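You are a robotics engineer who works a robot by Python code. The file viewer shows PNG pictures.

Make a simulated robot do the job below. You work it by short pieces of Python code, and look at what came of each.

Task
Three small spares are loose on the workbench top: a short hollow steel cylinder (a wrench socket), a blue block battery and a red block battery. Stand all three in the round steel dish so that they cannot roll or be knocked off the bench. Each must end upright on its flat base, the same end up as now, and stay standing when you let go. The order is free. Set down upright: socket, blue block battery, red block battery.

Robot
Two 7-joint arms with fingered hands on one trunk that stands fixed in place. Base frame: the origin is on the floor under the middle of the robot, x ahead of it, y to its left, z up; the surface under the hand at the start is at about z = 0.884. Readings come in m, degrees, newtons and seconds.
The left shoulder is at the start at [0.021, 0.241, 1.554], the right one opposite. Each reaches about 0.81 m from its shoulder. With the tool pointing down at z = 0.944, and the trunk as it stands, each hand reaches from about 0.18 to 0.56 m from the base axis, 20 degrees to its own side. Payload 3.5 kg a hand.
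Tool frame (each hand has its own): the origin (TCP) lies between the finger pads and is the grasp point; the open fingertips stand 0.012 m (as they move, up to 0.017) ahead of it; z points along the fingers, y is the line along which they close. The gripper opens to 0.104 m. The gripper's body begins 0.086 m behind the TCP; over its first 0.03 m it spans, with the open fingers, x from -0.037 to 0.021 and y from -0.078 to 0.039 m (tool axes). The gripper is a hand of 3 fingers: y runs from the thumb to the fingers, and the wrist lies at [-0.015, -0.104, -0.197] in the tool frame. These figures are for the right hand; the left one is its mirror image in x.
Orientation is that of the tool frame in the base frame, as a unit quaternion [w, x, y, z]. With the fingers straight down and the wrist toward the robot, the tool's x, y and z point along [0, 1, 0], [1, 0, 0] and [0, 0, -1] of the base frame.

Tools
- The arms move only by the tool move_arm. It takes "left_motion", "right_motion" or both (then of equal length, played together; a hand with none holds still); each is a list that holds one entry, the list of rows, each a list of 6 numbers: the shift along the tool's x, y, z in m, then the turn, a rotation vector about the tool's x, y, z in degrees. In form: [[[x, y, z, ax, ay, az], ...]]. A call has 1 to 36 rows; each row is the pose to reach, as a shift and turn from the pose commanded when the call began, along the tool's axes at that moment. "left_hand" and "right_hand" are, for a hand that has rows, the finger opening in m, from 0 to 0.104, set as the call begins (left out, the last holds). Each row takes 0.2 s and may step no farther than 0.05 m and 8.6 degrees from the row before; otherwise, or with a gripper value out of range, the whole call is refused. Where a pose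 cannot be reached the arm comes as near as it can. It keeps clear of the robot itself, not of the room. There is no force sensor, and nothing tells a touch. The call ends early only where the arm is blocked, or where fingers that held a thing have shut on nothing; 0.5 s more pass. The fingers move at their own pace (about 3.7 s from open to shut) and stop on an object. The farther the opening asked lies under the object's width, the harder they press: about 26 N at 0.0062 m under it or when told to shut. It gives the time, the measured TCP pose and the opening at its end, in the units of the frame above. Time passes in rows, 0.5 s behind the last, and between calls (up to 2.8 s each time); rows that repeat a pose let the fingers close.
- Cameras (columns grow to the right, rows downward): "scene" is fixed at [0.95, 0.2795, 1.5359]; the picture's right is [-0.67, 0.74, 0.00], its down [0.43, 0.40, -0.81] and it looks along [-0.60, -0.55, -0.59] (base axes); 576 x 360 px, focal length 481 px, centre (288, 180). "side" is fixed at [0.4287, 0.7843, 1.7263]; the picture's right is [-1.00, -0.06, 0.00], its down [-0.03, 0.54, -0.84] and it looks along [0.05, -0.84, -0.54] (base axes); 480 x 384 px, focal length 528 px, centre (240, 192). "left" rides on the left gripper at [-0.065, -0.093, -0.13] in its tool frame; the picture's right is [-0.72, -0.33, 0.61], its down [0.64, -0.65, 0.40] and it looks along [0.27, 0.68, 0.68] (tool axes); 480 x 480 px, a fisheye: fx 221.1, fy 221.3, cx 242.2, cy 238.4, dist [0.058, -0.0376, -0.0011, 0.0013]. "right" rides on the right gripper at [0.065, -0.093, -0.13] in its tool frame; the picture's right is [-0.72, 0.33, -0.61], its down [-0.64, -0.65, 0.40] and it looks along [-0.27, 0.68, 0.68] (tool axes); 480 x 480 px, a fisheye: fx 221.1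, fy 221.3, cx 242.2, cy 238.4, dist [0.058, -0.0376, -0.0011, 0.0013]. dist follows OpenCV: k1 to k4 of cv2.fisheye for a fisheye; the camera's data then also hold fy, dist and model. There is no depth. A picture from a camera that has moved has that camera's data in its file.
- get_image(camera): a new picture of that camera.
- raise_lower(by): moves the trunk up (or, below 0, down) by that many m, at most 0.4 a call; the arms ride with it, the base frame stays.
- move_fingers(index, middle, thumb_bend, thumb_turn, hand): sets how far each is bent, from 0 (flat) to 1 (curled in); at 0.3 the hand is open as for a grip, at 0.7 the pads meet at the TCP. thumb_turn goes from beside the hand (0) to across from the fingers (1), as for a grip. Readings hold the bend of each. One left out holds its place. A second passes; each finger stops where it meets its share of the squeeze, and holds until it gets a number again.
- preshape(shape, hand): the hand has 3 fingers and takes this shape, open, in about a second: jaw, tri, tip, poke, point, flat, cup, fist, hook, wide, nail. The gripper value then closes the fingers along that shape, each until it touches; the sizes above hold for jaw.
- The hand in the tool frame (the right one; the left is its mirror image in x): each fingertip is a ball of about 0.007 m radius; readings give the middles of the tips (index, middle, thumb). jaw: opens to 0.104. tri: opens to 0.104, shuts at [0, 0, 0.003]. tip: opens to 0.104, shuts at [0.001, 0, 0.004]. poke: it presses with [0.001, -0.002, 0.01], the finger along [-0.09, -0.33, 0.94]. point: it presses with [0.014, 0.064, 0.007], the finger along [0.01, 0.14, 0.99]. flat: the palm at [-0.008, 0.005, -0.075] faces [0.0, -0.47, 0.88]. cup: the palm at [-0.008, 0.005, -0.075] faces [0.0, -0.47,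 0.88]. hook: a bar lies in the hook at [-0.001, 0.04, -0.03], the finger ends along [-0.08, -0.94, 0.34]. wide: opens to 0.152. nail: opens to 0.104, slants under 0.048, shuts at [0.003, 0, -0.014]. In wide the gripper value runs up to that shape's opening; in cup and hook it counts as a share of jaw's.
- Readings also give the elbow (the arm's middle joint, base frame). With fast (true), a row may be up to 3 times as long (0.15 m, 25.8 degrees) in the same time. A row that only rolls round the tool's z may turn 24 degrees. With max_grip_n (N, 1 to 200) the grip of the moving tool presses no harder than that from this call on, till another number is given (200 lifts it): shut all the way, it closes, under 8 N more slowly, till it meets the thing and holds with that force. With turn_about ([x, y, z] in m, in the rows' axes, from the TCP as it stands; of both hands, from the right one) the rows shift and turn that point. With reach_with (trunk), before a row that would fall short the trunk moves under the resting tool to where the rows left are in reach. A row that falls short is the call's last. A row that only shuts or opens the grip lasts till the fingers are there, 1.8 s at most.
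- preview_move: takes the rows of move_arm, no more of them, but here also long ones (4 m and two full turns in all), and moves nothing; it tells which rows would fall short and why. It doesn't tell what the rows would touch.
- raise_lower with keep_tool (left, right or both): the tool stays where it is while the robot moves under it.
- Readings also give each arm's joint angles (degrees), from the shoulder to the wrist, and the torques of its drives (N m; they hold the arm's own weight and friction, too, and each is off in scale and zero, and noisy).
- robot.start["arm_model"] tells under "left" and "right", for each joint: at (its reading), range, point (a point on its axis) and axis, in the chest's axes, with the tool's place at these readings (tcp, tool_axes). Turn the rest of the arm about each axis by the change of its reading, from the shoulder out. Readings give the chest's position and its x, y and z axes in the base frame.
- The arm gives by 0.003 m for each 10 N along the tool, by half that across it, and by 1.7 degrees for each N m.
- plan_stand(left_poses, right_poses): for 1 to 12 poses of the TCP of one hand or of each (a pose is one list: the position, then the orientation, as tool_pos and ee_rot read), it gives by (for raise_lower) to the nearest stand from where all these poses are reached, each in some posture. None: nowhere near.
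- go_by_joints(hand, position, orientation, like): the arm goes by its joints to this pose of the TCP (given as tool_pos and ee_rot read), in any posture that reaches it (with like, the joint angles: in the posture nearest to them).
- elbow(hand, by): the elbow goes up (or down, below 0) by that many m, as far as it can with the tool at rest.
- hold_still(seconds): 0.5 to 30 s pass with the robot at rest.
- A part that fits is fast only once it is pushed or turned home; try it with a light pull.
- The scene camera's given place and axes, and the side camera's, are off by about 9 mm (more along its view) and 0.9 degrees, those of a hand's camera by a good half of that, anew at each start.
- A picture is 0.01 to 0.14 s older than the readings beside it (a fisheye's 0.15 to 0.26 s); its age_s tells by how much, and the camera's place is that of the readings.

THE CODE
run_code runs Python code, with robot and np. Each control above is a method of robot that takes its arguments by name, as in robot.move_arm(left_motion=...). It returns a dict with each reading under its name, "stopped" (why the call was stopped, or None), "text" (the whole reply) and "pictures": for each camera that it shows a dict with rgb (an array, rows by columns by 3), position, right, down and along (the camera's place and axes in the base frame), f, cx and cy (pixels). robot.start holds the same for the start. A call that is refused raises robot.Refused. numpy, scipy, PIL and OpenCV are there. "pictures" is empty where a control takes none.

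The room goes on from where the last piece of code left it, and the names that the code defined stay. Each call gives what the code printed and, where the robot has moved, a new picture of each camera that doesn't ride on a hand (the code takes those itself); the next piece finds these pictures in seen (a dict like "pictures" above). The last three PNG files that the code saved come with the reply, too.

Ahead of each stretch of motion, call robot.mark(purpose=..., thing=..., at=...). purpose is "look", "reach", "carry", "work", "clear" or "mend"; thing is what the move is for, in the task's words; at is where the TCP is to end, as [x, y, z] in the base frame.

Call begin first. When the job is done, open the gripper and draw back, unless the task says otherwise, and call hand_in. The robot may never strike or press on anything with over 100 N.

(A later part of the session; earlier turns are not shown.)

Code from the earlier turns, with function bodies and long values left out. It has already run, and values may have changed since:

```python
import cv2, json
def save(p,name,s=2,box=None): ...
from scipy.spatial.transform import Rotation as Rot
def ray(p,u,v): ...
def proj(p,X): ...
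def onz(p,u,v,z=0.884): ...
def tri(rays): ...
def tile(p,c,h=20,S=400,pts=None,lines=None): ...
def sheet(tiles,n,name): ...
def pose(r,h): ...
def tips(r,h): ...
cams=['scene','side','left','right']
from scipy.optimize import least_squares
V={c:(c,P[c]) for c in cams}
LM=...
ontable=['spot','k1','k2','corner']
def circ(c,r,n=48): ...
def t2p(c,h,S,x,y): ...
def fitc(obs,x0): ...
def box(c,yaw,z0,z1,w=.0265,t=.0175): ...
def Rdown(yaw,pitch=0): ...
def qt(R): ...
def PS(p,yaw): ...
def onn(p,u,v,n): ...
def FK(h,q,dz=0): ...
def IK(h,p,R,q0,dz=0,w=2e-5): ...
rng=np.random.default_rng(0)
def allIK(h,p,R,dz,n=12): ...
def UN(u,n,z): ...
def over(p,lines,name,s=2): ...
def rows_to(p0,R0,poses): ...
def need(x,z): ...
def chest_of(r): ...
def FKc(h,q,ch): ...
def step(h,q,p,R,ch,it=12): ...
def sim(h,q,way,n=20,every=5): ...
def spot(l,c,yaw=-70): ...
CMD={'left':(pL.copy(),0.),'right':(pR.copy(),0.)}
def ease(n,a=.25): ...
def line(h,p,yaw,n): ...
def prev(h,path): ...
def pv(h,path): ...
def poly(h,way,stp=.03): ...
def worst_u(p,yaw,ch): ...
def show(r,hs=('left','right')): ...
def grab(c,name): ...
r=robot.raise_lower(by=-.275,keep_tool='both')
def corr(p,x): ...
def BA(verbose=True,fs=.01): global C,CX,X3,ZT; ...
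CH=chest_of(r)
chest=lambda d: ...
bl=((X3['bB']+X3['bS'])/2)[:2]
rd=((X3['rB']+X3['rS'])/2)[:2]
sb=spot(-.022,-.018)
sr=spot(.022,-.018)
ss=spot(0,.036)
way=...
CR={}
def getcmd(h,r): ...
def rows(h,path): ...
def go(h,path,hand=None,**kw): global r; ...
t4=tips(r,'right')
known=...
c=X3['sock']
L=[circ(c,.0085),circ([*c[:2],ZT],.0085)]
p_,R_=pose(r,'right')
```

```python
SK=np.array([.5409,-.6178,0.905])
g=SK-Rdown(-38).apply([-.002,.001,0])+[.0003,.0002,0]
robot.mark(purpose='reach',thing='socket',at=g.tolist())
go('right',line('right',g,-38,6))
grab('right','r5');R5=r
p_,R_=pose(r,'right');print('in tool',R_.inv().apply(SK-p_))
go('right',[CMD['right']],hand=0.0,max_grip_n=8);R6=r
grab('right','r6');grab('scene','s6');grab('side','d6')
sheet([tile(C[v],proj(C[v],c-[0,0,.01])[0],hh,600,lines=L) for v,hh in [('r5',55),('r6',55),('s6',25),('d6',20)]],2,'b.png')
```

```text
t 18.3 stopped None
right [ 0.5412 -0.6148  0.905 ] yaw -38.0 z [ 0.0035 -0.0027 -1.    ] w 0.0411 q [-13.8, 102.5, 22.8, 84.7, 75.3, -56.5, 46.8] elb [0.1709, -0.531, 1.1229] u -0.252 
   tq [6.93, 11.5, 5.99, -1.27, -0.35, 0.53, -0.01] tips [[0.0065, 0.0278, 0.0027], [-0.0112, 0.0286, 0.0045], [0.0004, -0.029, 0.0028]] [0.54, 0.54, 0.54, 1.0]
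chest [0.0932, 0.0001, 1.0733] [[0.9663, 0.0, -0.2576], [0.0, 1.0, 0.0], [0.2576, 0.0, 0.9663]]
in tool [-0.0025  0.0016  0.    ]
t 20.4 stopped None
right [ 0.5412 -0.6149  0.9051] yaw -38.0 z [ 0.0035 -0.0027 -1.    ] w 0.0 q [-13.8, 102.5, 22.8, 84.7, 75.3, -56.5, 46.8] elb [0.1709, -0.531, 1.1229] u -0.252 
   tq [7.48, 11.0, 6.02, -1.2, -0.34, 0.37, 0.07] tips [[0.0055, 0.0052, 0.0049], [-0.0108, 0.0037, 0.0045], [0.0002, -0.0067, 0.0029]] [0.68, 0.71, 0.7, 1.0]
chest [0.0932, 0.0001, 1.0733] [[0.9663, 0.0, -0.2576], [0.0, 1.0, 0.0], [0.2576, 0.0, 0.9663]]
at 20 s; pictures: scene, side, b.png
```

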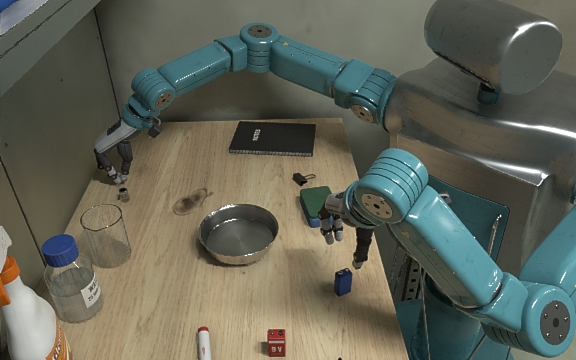

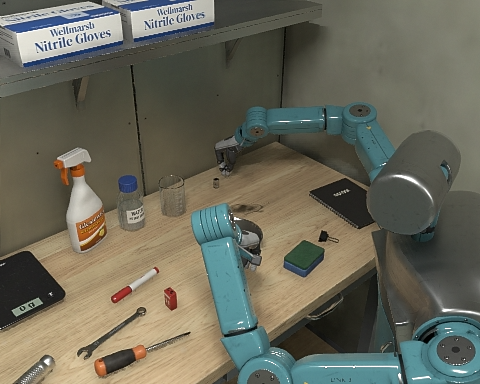

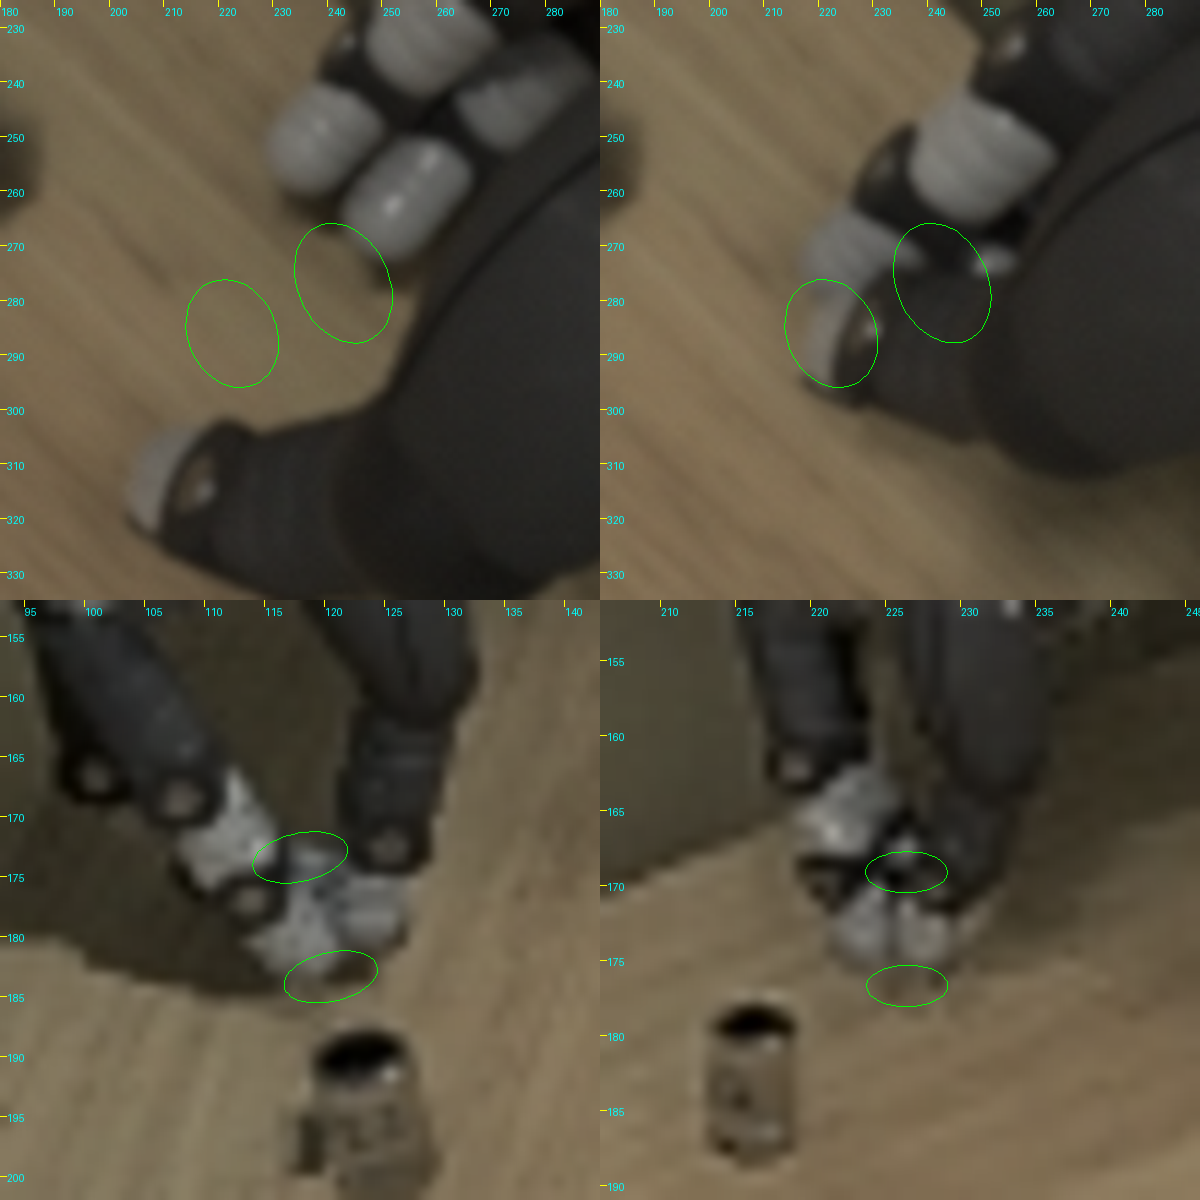

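```python
grab('right','r7');grab('scene','s7');grab('side','d7')
c2,e=tri([ray(C['s7'],122.9,189.9),ray(C['d7'],216.2,179.1)]);print(c2,e,onz(C['s7'],122.9,189.9,.9135))
c2=onz(C['s7'],122.9,189.9,.9135);L2=[circ(c2,.0085),circ([*c2[:2],ZT],.0085)]
sheet([tile(C[v],proj(C[v],c2-[0,0,.013])[0],hh,500,lines=(L2 if v in('r7',) else None)) for v,hh in [('r5',25),('r6',25),('r7',25),('s7',15),('d7',15)]]+[tile(C['scene'],(119,178),15,500)],3,'b.png')
save(C['r7'],'a.png')
```

```text
[ 0.5668 -0.5554  0.9132] [0.0004992999759110221, 0.0004992999759109345] [ 0.5674 -0.5542  0.9135]
at 20 s; pictures: b.png, a.png
```

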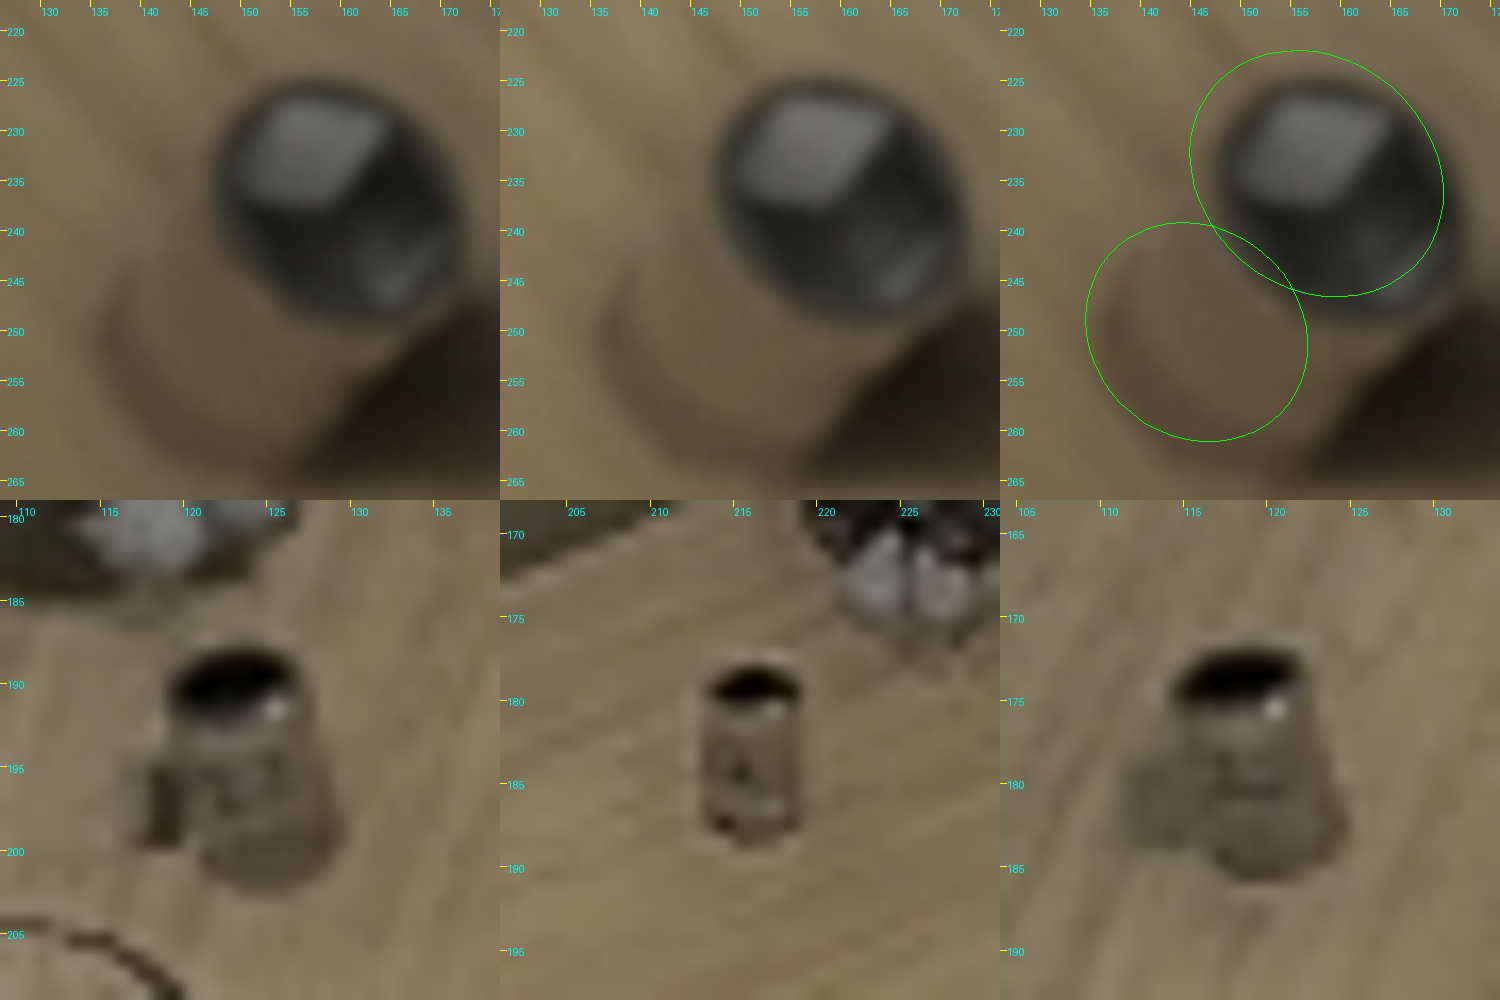

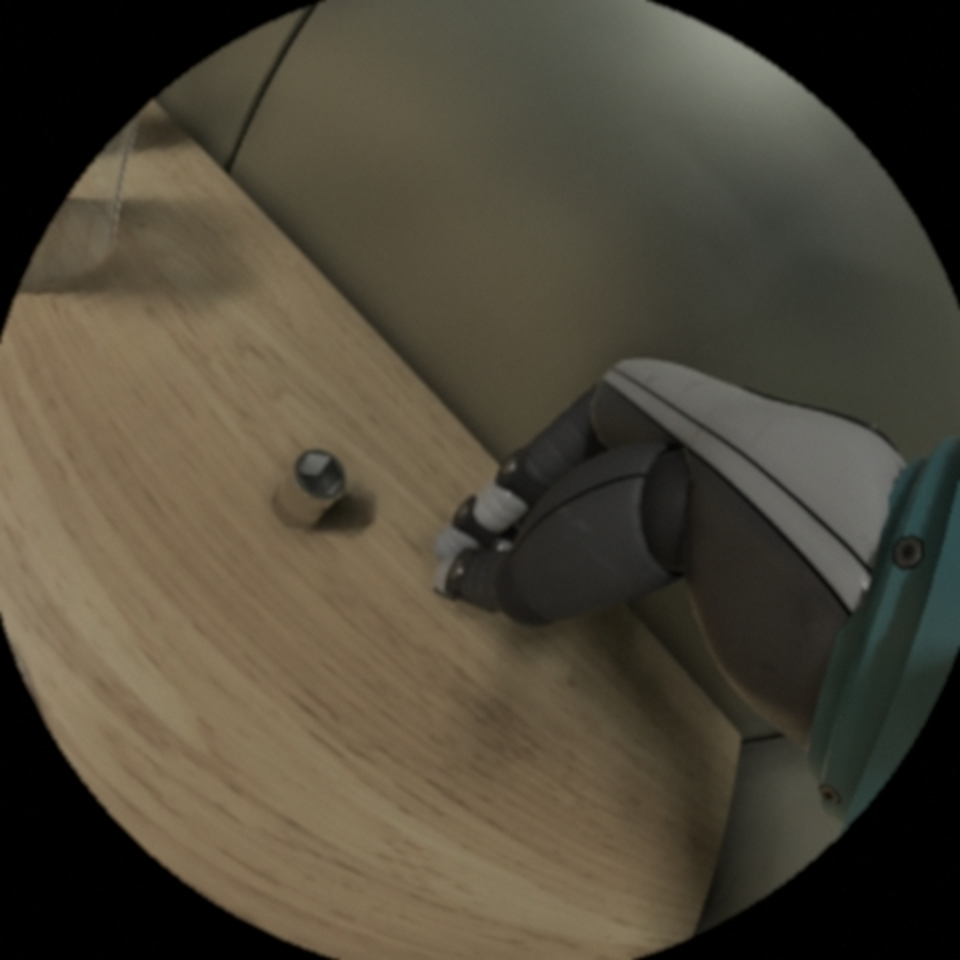

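```python
LM['sock2']=dict(s7=(122.9,189.9),d7=(216.2,179.1),r7=(160.1,237.2))
LM['sock2b']=dict(s7=(125.4,200.4),d7=(216.2,187),r7=(146.6,253.8));ontable.append('sock2b')
BA(False);print(X3['sock2'],X3['sock2b'])
def arc(h,p,yaw,ztop,n,rad=.025):
    p0,y0=CMD[h];p=np.array(p,float);a=np.array([*p0[:2],ztop]);b=np.array([*p[:2],ztop]);d=(b-a);Ld=np.linalg.norm(d);d/=Ld;rh=min(Ld/2,2*rad)
    t=np.linspace(0,1,30)[:,None];bez=lambda A,B_,C_:(1-t)**2*A+2*t*(1-t)*B_+t*t*C_
    pts=np.r_[[p0],bez(a-[0,0,min(rad,ztop-p0[2])],a,a+d*rh),bez(b-d*rh,b,b-[0,0,min(rad,ztop-p[2])]),[p]]
    w=np.linalg.norm(np.diff(pts,axis=0)*[1,1,1.6],axis=1)+1e-9;s=np.r_[0,np.cumsum(w)];s/=s[-1]
    out=[]
    for e in ease(n):
        q=np.array([np.interp(e,s,pts[:,k]) for k in range(3)]);f=np.clip((q-a)@d/Ld,0,1);out.append((q,y0+(yaw-y0)*f))
    return out
SK=np.r_[((X3['sock2']+X3['sock2b'])/2)[:2],.905]
g=SK-Rdown(-38).apply([-.002,.001,0])+[.0002,-.0002,0]
path=arc('right',g,-38,.95,13,.018);print(np.array([p for p,y in path]))
robot.mark(purpose='mend',thing='socket',at=g.tolist())
go('right',path,hand=.04)
grab('right','r8');grab('scene','s8');grab('side','d8')
p_,R_=pose(r,'right');print('in tool',R_.inv().apply(SK-p_))
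c=X3['sock2'];L=[circ(c,.0085),circ([*c[:2],ZT],.0085)]
sheet([tile(C[v],proj(C[v],c-[0,0,.01])[0],hh,600,lines=L) for v,hh in [('r8',55),('s8',25),('d8',20)]],3,'b.png')
```

```text
cost 34.52986717700247 ZT 0.8855647262914295 0.0010103639319970356 step 0.010261580884306287
[ 0.5662 -0.5561  0.9124] [ 0.5653 -0.555   0.8855]
[[ 0.5416 -0.6154  0.9084]
 [ 0.5416 -0.6154  0.9152]
 [ 0.5416 -0.6154  0.9253]
 [ 0.5419 -0.6149  0.9365]
 [ 0.5451 -0.6069  0.9459]
 [ 0.5512 -0.5916  0.9497]
 [ 0.5578 -0.5751  0.9495]
 [ 0.5637 -0.5603  0.9449]
 [ 0.5663 -0.5538  0.9349]
 [ 0.5664 -0.5536  0.9238]
 [ 0.5664 -0.5536  0.9141]
 [ 0.5664 -0.5536  0.9078]
 [ 0.5664 -0.5536  0.905 ]]
t 23.4 stopped None
right [ 0.5665 -0.5541  0.905 ] yaw -38.0 z [ 0.0018 -0.0036 -1.    ] w 0.0402 q [-21.0, 109.7, 26.5, 90.9, 73.6, -56.6, 60.4] elb [0.1987, -0.5219, 1.1471] u -0.226 
   tq [8.31, 8.58, 5.96, -1.09, -0.48, 0.37, 0.08] tips [[0.0062, 0.0274, 0.0043], [-0.0112, 0.0273, 0.004], [0.0006, -0.0278, 0.0029]] [0.55, 0.55, 0.54, 1.0]
chest [0.0934, 0.0011, 1.0744] [[0.9667, 0.0, -0.256], [0.0, 1.0, 0.0001], [0.256, 0.0, 0.9667]]
in tool [-0.0016  0.0004  0.    ]
at 23 s; pictures: scene, side, b.png
```

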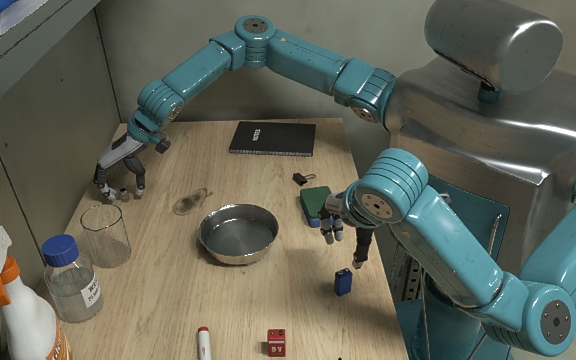

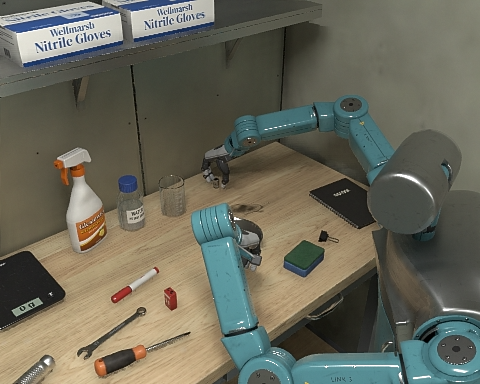

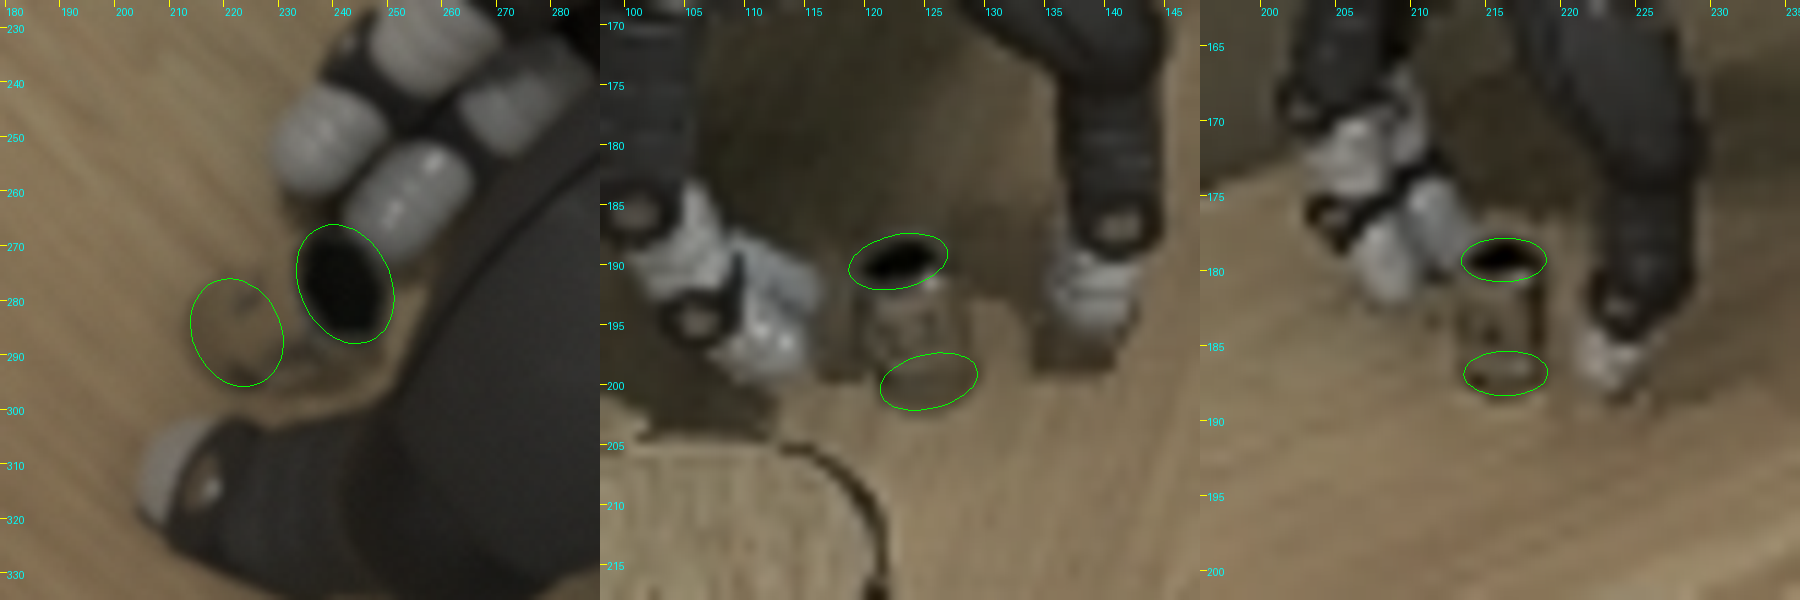

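```python
robot.mark(purpose='reach',thing='socket',at=g.tolist())
go('right',[CMD['right']],hand=0.0,max_grip_n=8);R9=r
grab('right','r9');grab('scene','s9');grab('side','d9')
sheet([tile(C[v],proj(C[v],c-[0,0,.01])[0],hh,600,lines=l) for l in (L,None) for v,hh in [('r9',45),('s9',25),('d9',20)]],3,'b.png')
```

```text
t 25.5 stopped None
right [ 0.5664 -0.554   0.9053] yaw -38.0 z [ 0.0035 -0.0027 -1.    ] w 0.0078 q [-21.0, 109.7, 26.5, 90.9, 73.6, -56.7, 60.4] elb [0.1987, -0.5219, 1.1471] u -0.226 
   tq [8.5, 9.26, 5.79, -1.28, -0.42, 0.26, 0.02] tips [[0.0065, 0.009, 0.0037], [-0.0109, 0.0101, 0.0048], [-0.0004, -0.0149, 0.0024]] [0.69, 0.67, 0.64, 1.0]
chest [0.0933, 0.0011, 1.0744] [[0.9667, 0.0, -0.2559], [0.0, 1.0, 0.0], [0.2559, 0.0, 0.9667]]
at 26 s; pictures: scene, side, b.png
```

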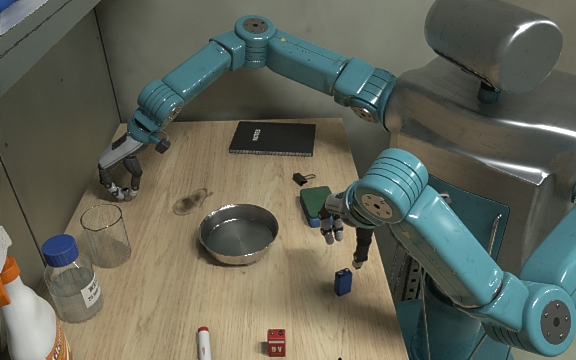

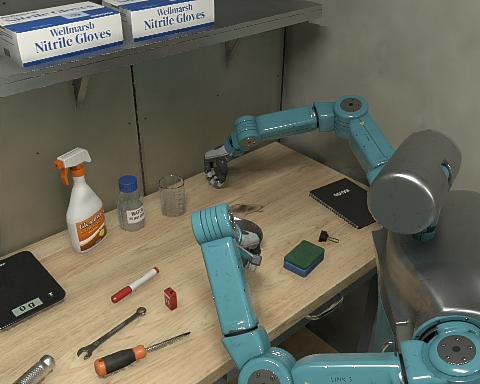

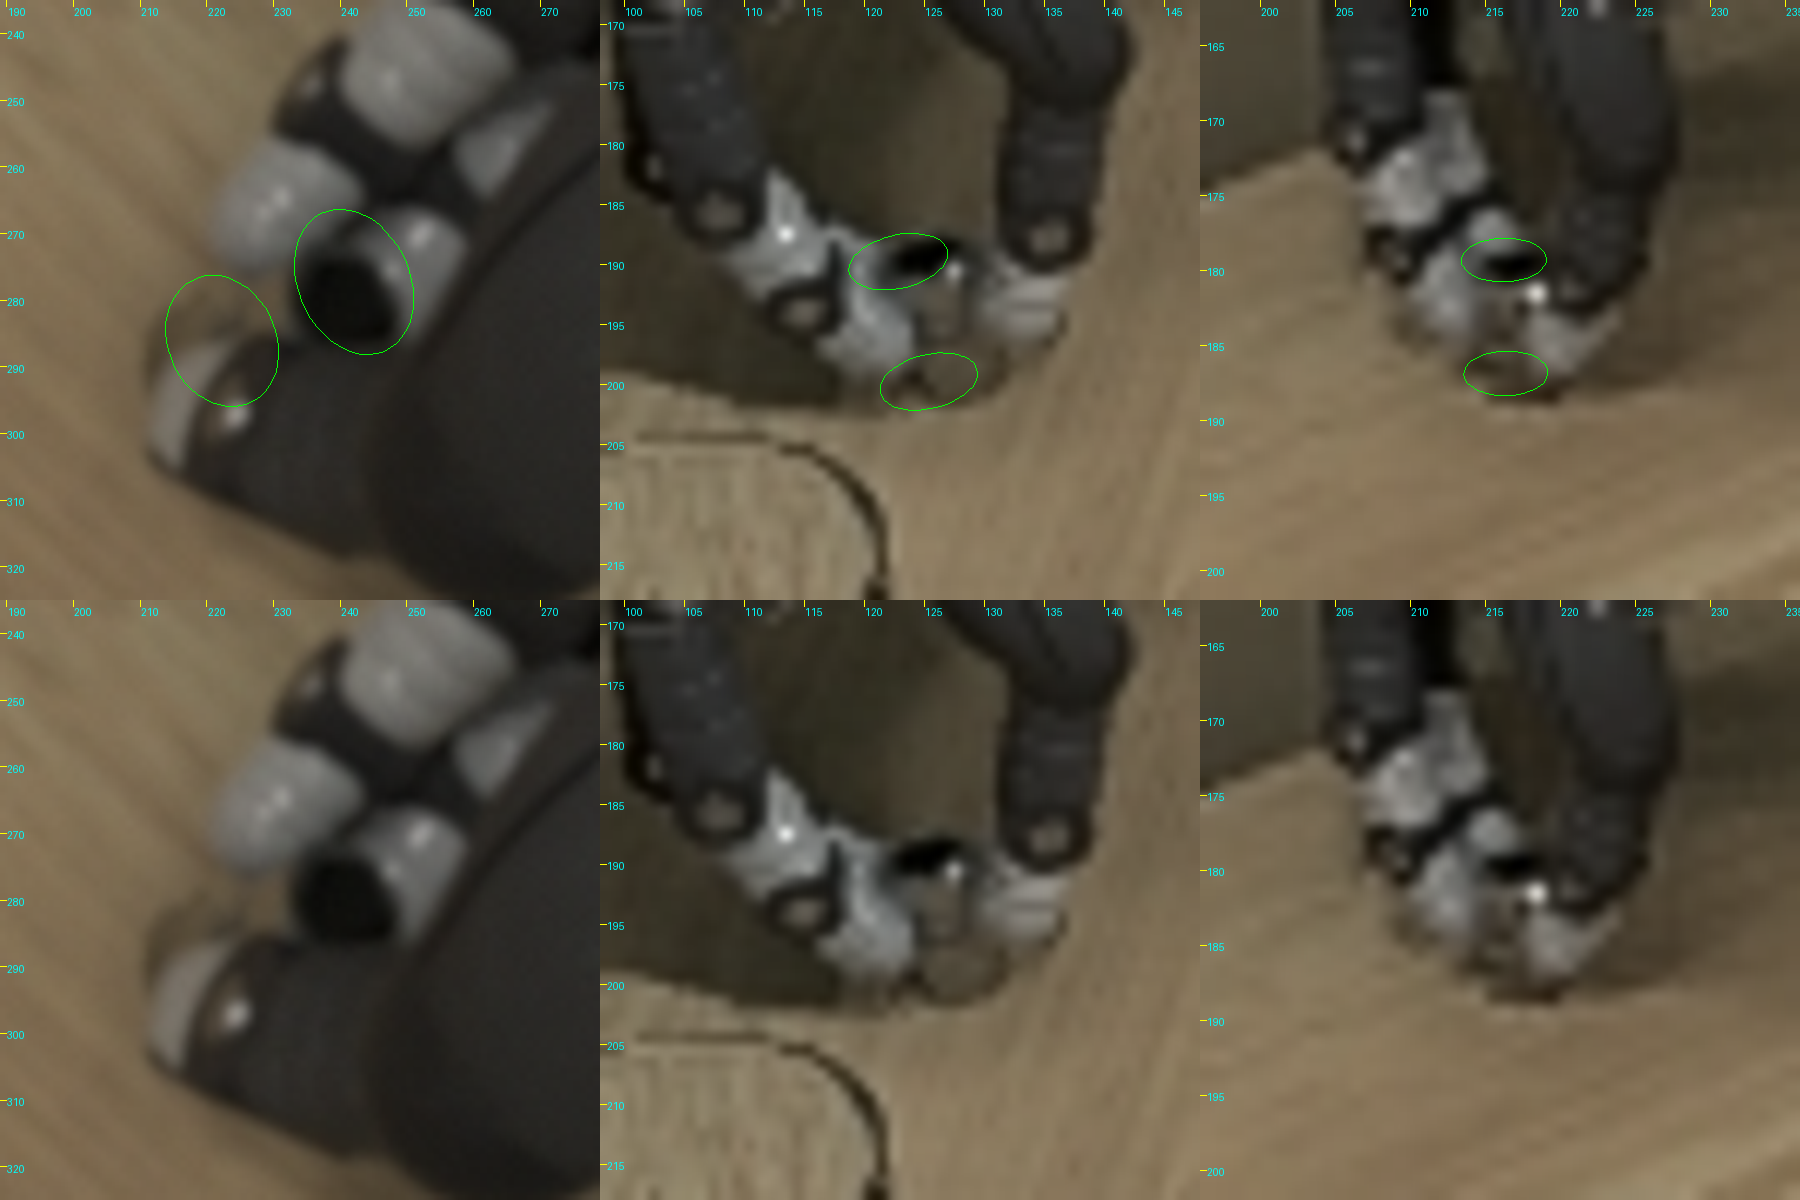

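```python
DC=X3['dish'][:2].copy();ss=spot(-.007,.033);print(DC,ss)
gs=np.r_[ss,0]-Rdown(15).apply([-.002,-.0025,0]);gs[2]=.952
path=arc('right',gs,15,.972,22,.02)
robot.mark(purpose='carry',thing='socket',at=[gs[0],gs[1],.915])
go('right',path);R10=r
grab('right','r10');grab('scene','s10');grab('side','d10');grab('left','l10')
p_,R_=pose(r,'right');top=p_+R_.apply([-.002,-.0025,-.0075]);bot=p_+R_.apply([-.002,-.0025,.0195]);L=[circ(top,.0085),circ(bot,.0085)]
sheet([tile(C[v],proj(C[v],top-[0,0,.01])[0],hh,600,lines=L,pts=[X3['dish']]) for v,hh in [('r10',45),('s10',25),('d10',20)]]+[tile(C['r10'],proj(C['r10'],X3['dish'])[0],25,600,pts=[X3['dish']]),tile(C['s10'],proj(C['s10'],top-[0,0,.01])[0],25,600),tile(C['r10'],(240,240),240,600)],3,'b.png')
```

```text
[ 0.4946 -0.2675] [ 0.4993 -0.3009]
t 30.2 stopped None
right [ 0.5016 -0.299   0.9516] yaw 15.0 z [-0.0032  0.0024 -1.    ] w 0.0082 q [-11.2, 111.1, 33.8, 124.9, 87.2, -53.1, 38.0] elb [0.1881, -0.5148, 1.1699] u -0.228 
   tq [7.26, 7.05, 5.54, -1.34, -0.35, 0.51, 0.06] tips [[0.0063, 0.0079, 0.0039], [-0.0109, 0.0101, 0.0048], [-0.0004, -0.0149, 0.0024]] [0.69, 0.67, 0.64, 1.0]
chest [0.0931, 0.0002, 1.074] [[0.9662, 0.0, -0.2578], [0.0, 1.0, 0.0], [0.2578, 0.0, 0.9662]]
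at 30 s; pictures: scene, side, b.png
```

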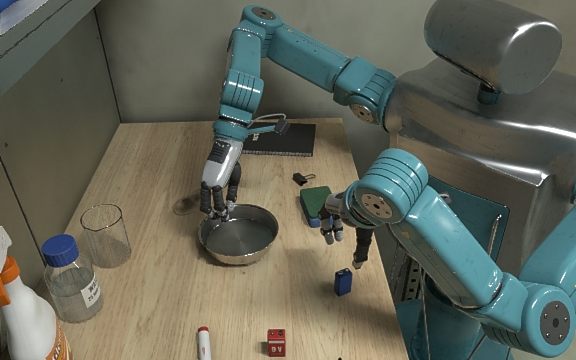

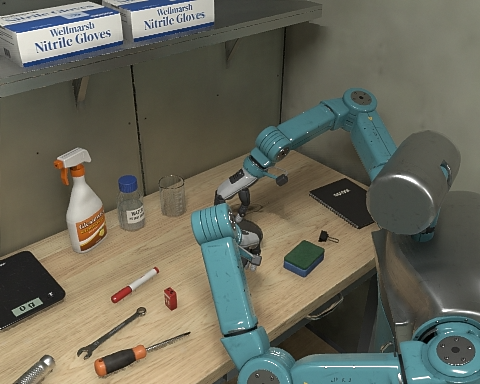

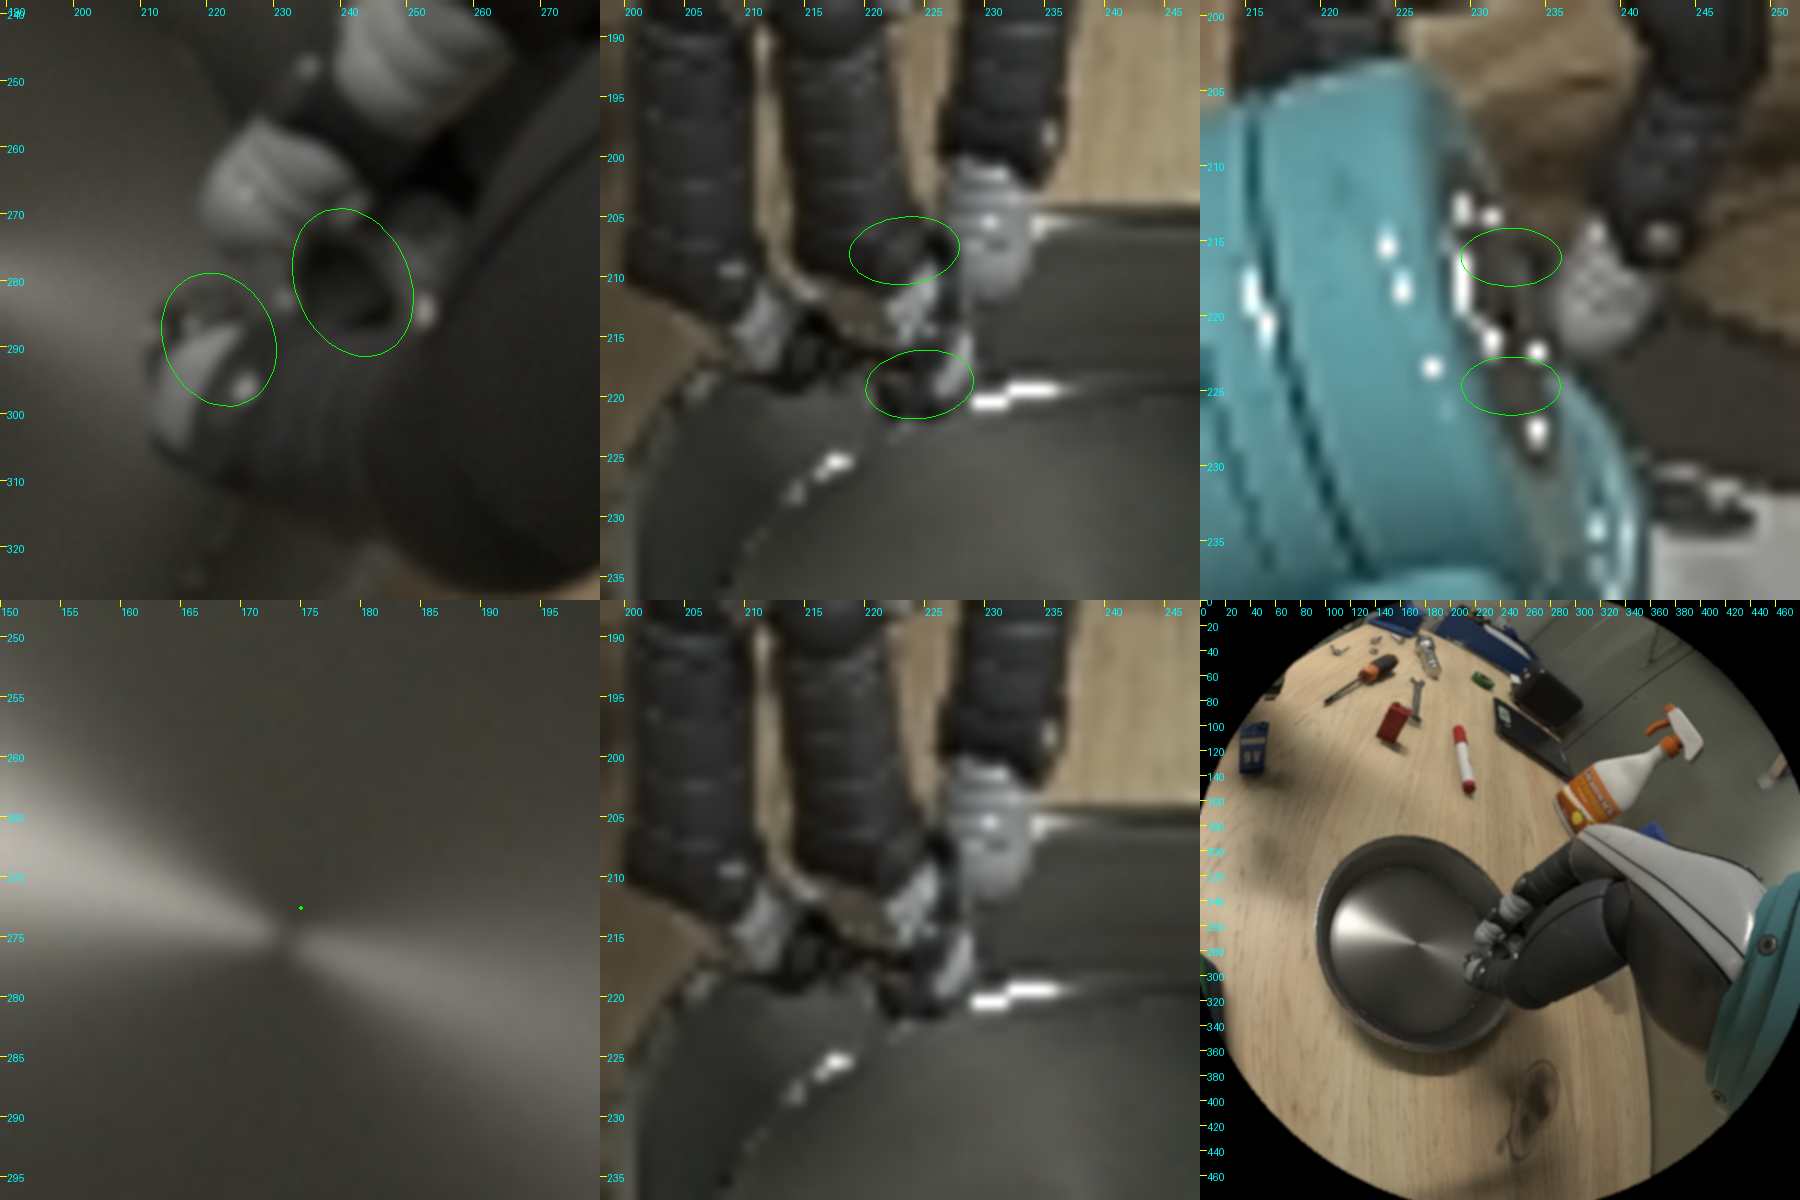

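```python
LM['dish']['r10']=(173.7,275.3);BA();
zs=.9053+(X3['dish'][2]-ZT)-.0005;print(zs);zs=float(np.clip(zs,.913,.9155))
gs[2]=zs
robot.mark(purpose='carry',thing='socket',at=gs.tolist())
go('right',line('right',gs,15,7));R11=r
grab('right','r11');grab('scene','s11');grab('side','d11')
p_,R_=pose(r,'right');top=p_+R_.apply([-.002,-.0025,-.0075]);bot=p_+R_.apply([-.002,-.0025,.0195]);L=[circ(top,.0085),circ(bot,.0085)]
sheet([tile(C[v],proj(C[v],top-[0,0,.01])[0],hh,600,lines=l,pts=[X3['dish']]) for l in (L,None) for v,hh in [('r11',45),('s11',25)]],2,'b.png')
```

```text
cost 38.05337601617916 ZT 0.8849609631880483 0.0009713017041759077 step 0.008937191007155842
scene [0.0027 0.0044 0.0256] [ 0.9586 -0.5066  0.2489] 0.0005267573193229443
side [ 0.      0.0006 -0.0045] [-0.0497  0.712  -0.144 ] -0.007450441956208047
left [ 0.0026  0.0008 -0.0076] [-0.0039 -0.1986 -0.0431] -0.0022592756103715643
right [0.0028 0.0026 0.0031] [ 0.0322 -0.0077 -0.4106] 0.003655595717133461
dish [ 0.4943 -0.2688  0.8939] [0.0007 0.0006 0.0013] {'scene': [0.1, 0.6], 'side': [0.7, -0.2], 'left': [0.5, -0.2], 'right': [-0.2, 0.7], 'r1': [0.7, -0.3], 'r2': [-0.3, 0.5], 'r10': [0.4, -0.9]}
bB [ 0.4632 -0.054   0.9313] [0.0005 0.0006 0.0013] {'scene': [-0.4, -0.2], 'side': [0.4, -0.2], 'left': [-0.2, 0.1], 'l1': [-0.3, -0.0], 'l2': [0.3, 0.2]}
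bS [ 0.4508 -0.049   0.9315] [0.0005 0.0006 0.0013] {'scene': [0.1, -0.2], 'side': [0.3, -0.1], 'left': [-0.1, -0.7], 'l1': [-0.1, -0.6], 'l2': [0.4, 0.4]}
rB [ 0.616  -0.0464  0.9307] [0.0008 0.0007 0.0013] {'scene': [-0.2, 0.0], 'side': [-0.0, -0.1], 'left': [-0.1, -0.0], 'l1': [0.4, 0.1], 'l2': [-0.1, -0.1]}
rS [ 0.6244 -0.0555  0.9302] [0.0009 0.0008 0.0013] {'scene': [-0.0, -0.0], 'side': [-0.3, 0.1], 'left': [-0.1, 0.1], 'l1': [0.1, -0.0], 'l2': [-0.1, -0.2]}
sock [ 0.5409 -0.6183  0.9134] [0.0007 0.0015 0.002 ] {'scene': [-0.3, -0.1], 'side': [-0.3, -0.2], 'r4': [-0.1, 0.2]}
0.9137371910071559
t 32.1 stopped None
right [ 0.5021 -0.2969  0.9153] yaw 15.1 z [ 0.0016 -0.0012 -1.    ] w 0.0083 q [-15.4, 110.8, 31.2, 126.5, 79.7, -48.6, 42.2] elb [0.1946, -0.5193, 1.1594] u -0.227 
   tq [5.34, 7.14, 3.92, -1.28, -0.27, 0.08, 0.1] tips [[0.0052, 0.0068, 0.0031], [-0.0109, 0.0101, 0.0048], [-0.0004, -0.0149, 0.0024]] [0.7, 0.67, 0.64, 1.0]
chest [0.0929, 0.0004, 1.074] [[0.9663, -0.0001, -0.2576], [0.0, 1.0, -0.0002], [0.2576, 0.0002, 0.9663]]
at 32 s; pictures: scene, side, b.png
```

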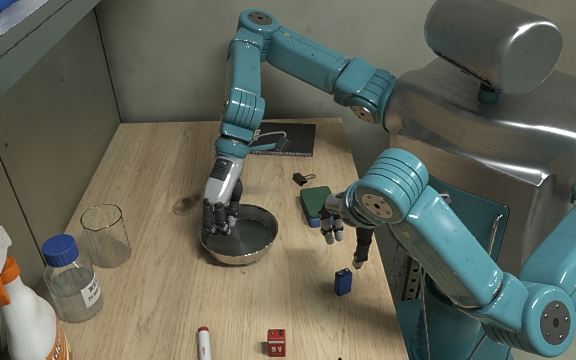

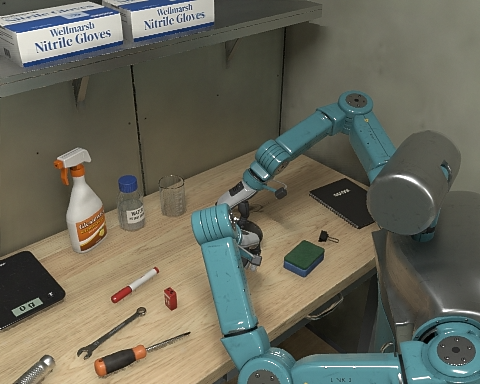

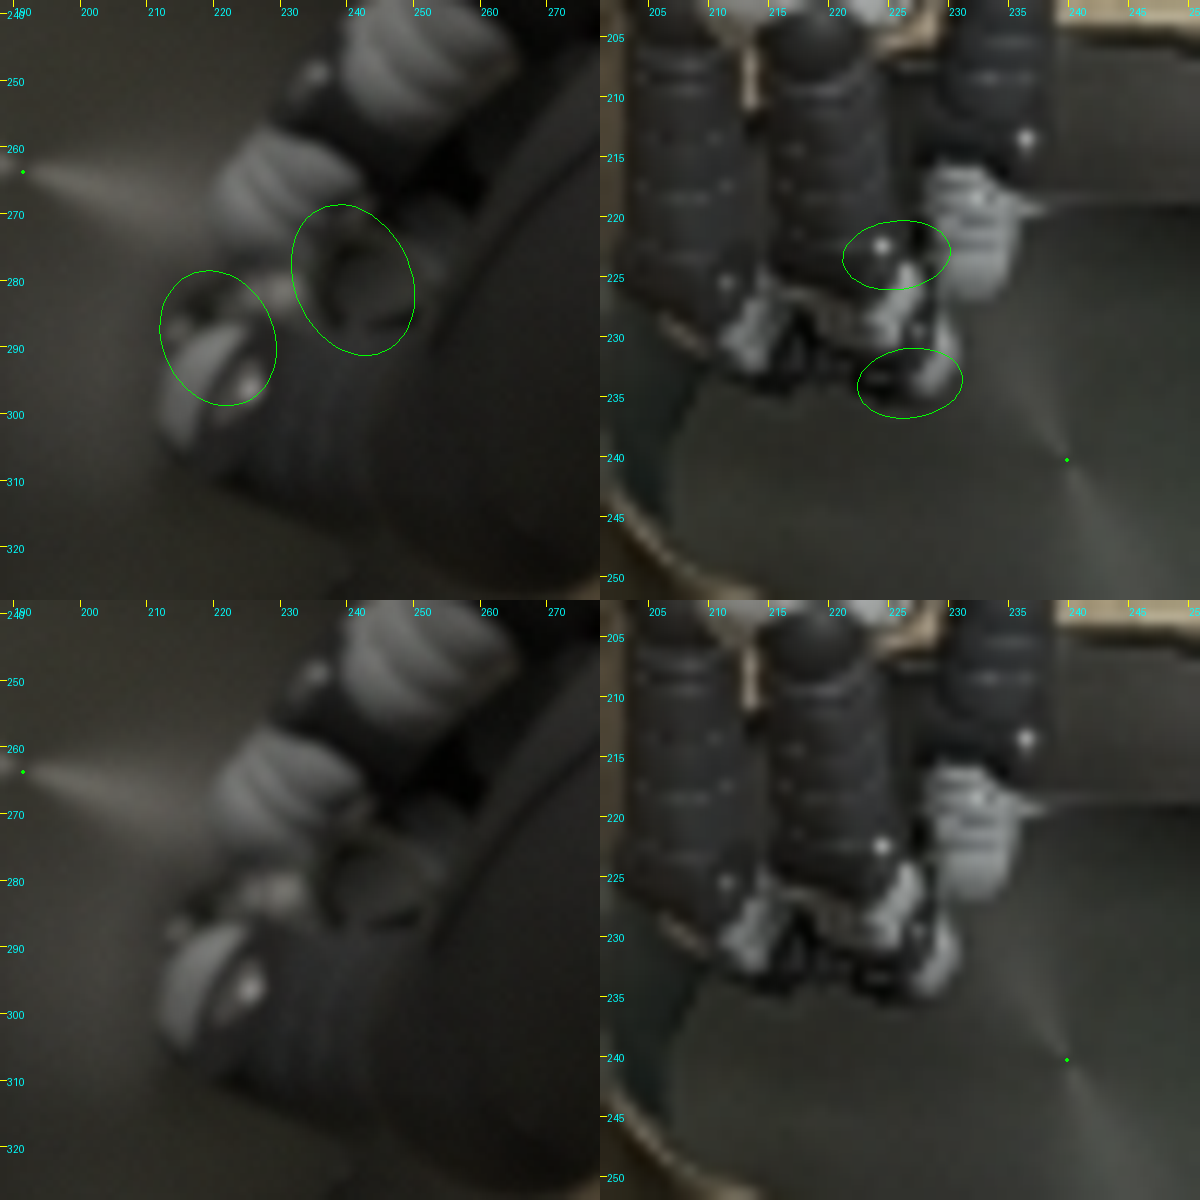

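```python
robot.mark(purpose='clear',thing='socket',at=[.51,-.42,1.0])
go('right',[CMD['right']],hand=.028)
grab('right','r12');grab('scene','s12')
sheet([tile(C[v],proj(C[v],top-[0,0,.01])[0],hh,600,lines=l,pts=[X3['dish']]) for l in (L,None) for v,hh in [('r12',55),('s12',25)]],2,'b.png')
```

```text
t 33.4 stopped None
right [ 0.5019 -0.2986  0.9134] yaw 15.1 z [ 0.  0. -1.] w 0.0281 q [-15.6, 110.8, 31.1, 126.5, 79.5, -48.5, 42.3] elb [0.1946, -0.5193, 1.1594] u -0.227 
   tq [7.47, 7.09, 5.61, -1.27, -0.25, 0.44, 0.04] tips [[0.0056, 0.02, 0.0042], [-0.0109, 0.0207, 0.0038], [-0.0001, -0.0224, 0.0032]] [0.6, 0.59, 0.59, 1.0]
chest [0.0931, 0.0002, 1.074] [[0.9662, 0.0, -0.2579], [0.0, 1.0, 0.0], [0.2579, 0.0, 0.9662]]
at 33 s; pictures: scene, side, b.png
```

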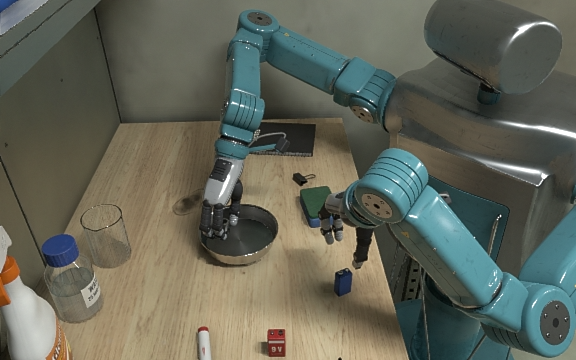

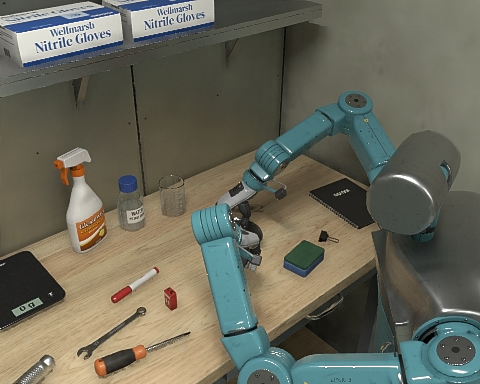

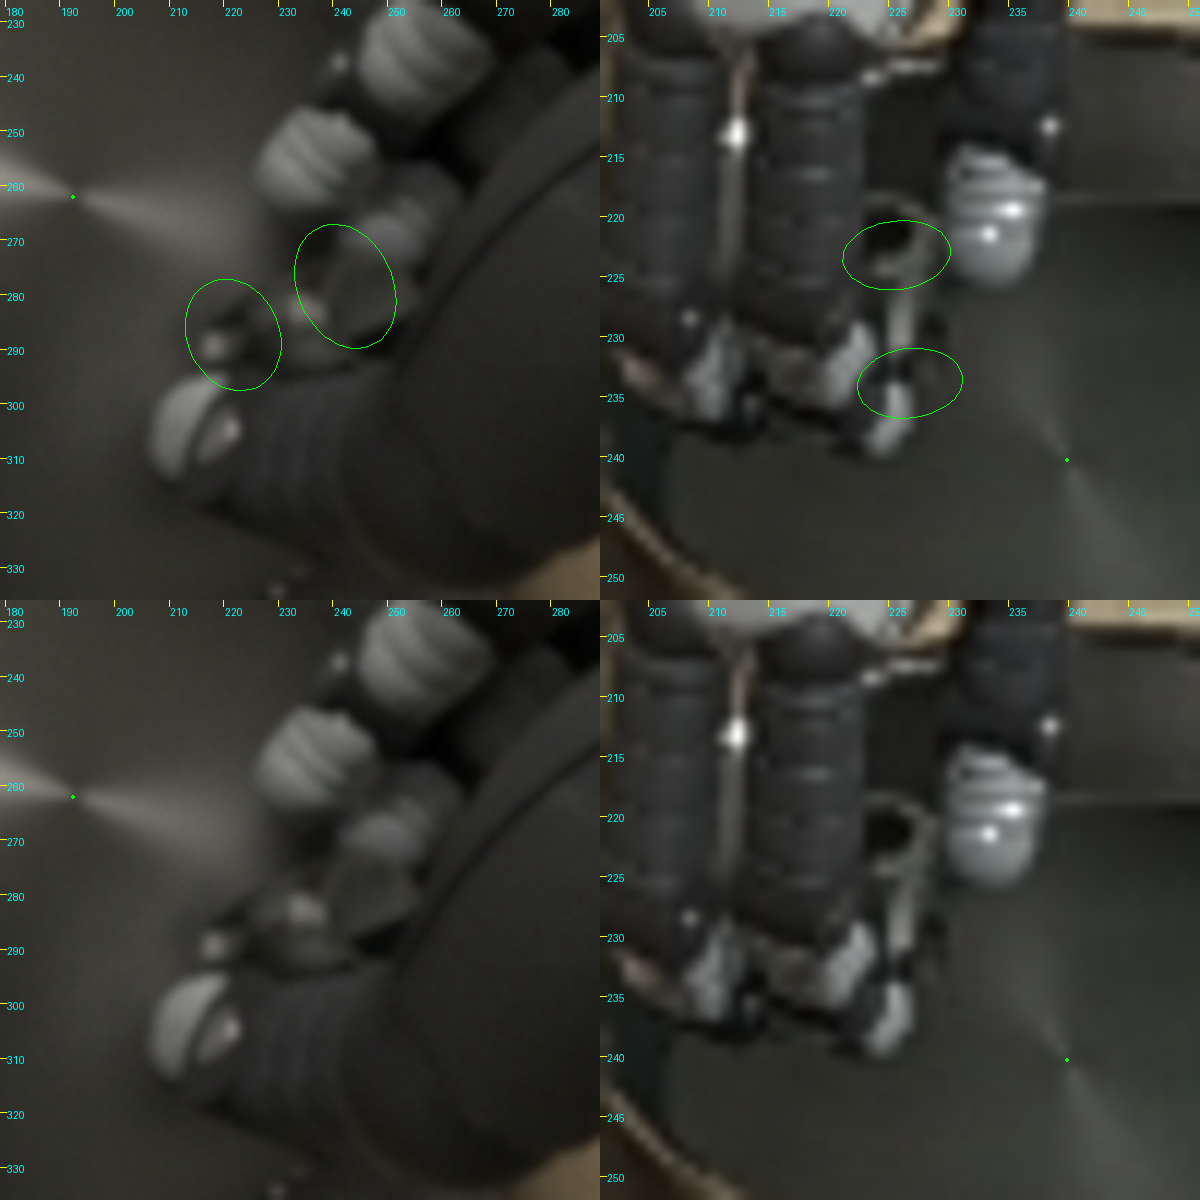

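```python
robot.mark(purpose='clear',thing='socket',at=[.51,-.43,1.0])
go('right',arc('right',[.51,-.43,1.0],-10,1.0,13,.035))
grab('right','r13');grab('scene','s13');grab('left','l13')
bl=((X3['bB']+X3['bS'])/2)[:2]
still=np.abs(np.array(C['s13']['rgb'],float)[272:296,333:352]-np.array(C['s3']['rgb'],float)[272:296,333:352]).mean();print('blue diff',still)
assert still<10
gb=np.r_[bl,.918]-Rdown(-111.5).apply([.002,-.001,0])
robot.mark(purpose='reach',thing='blue block battery',at=gb.tolist())
go('left',line('left',gb,-111.5,7),hand=.04)
grab('left','l14');grab('scene','s14');grab('right','r14')
p_,R_=pose(r,'left');print('in tool',R_.inv().apply(np.r_[bl,.918]-p_))
Lb=box(bl,np.radians(-21.6),ZT,ZT+.044,.026,.0165)
sheet([tile(C[v],proj(C[v],np.r_[bl,.91])[0],hh,600,lines=Lb) for v,hh in [('l14',55),('s14',35)]]+[tile(C['s14'],(238,234),50,600),tile(C['r14'],proj(C['r14'],X3['dish'])[0],70,600)],2,'b.png')
```

```text
t 36.4 stopped None
right [ 0.5114 -0.4312  0.9996] yaw -9.8 z [-0.0008  0.0072 -1.    ] w 0.0283 q [0.6, 101.2, 31.6, 112.2, 84.1, -72.0, 39.7] elb [0.1496, -0.5324, 1.1359] u -0.268 
   tq [6.28, 10.27, 6.02, -0.83, -0.42, 0.47, 0.08] tips [[0.0056, 0.021, 0.0039], [-0.0109, 0.0207, 0.0038], [-0.0001, -0.0224, 0.0032]] [0.59, 0.59, 0.6, 1.0]
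chest [0.0927, 0.0005, 1.0738] [[0.9666, 0.0, -0.2563], [0.0, 1.0, 0.0002], [0.2563, -0.0001, 0.9666]]
blue diff 1.0489766081871346
t 38.0 stopped None
left [ 0.455  -0.052   0.9194] yaw -111.5 z [ 0.0012 -0.0043 -1.    ] w 0.0391 q [83.3, 7.2, -52.2, 91.6, 89.1, -93.2, -34.1] elb [0.3988, 0.2563, 0.9724] u 0.464 
   tq [11.25, -0.16, 5.16, 2.86, 0.47, 0.36, 0.07] tips [[-0.0063, 0.0268, 0.0038], [0.0111, 0.0269, 0.0042], [-0.0001, -0.0275, 0.0027]] [0.55, 0.54, 0.56, 1.0]
chest [0.0929, 0.0006, 1.0735] [[0.9665, 0.0, -0.2567], [0.0, 1.0, 0.0], [0.2567, 0.0, 0.9665]]
in tool [ 0.0017 -0.0012  0.0014]
at 38 s; pictures: scene, side, b.png
```

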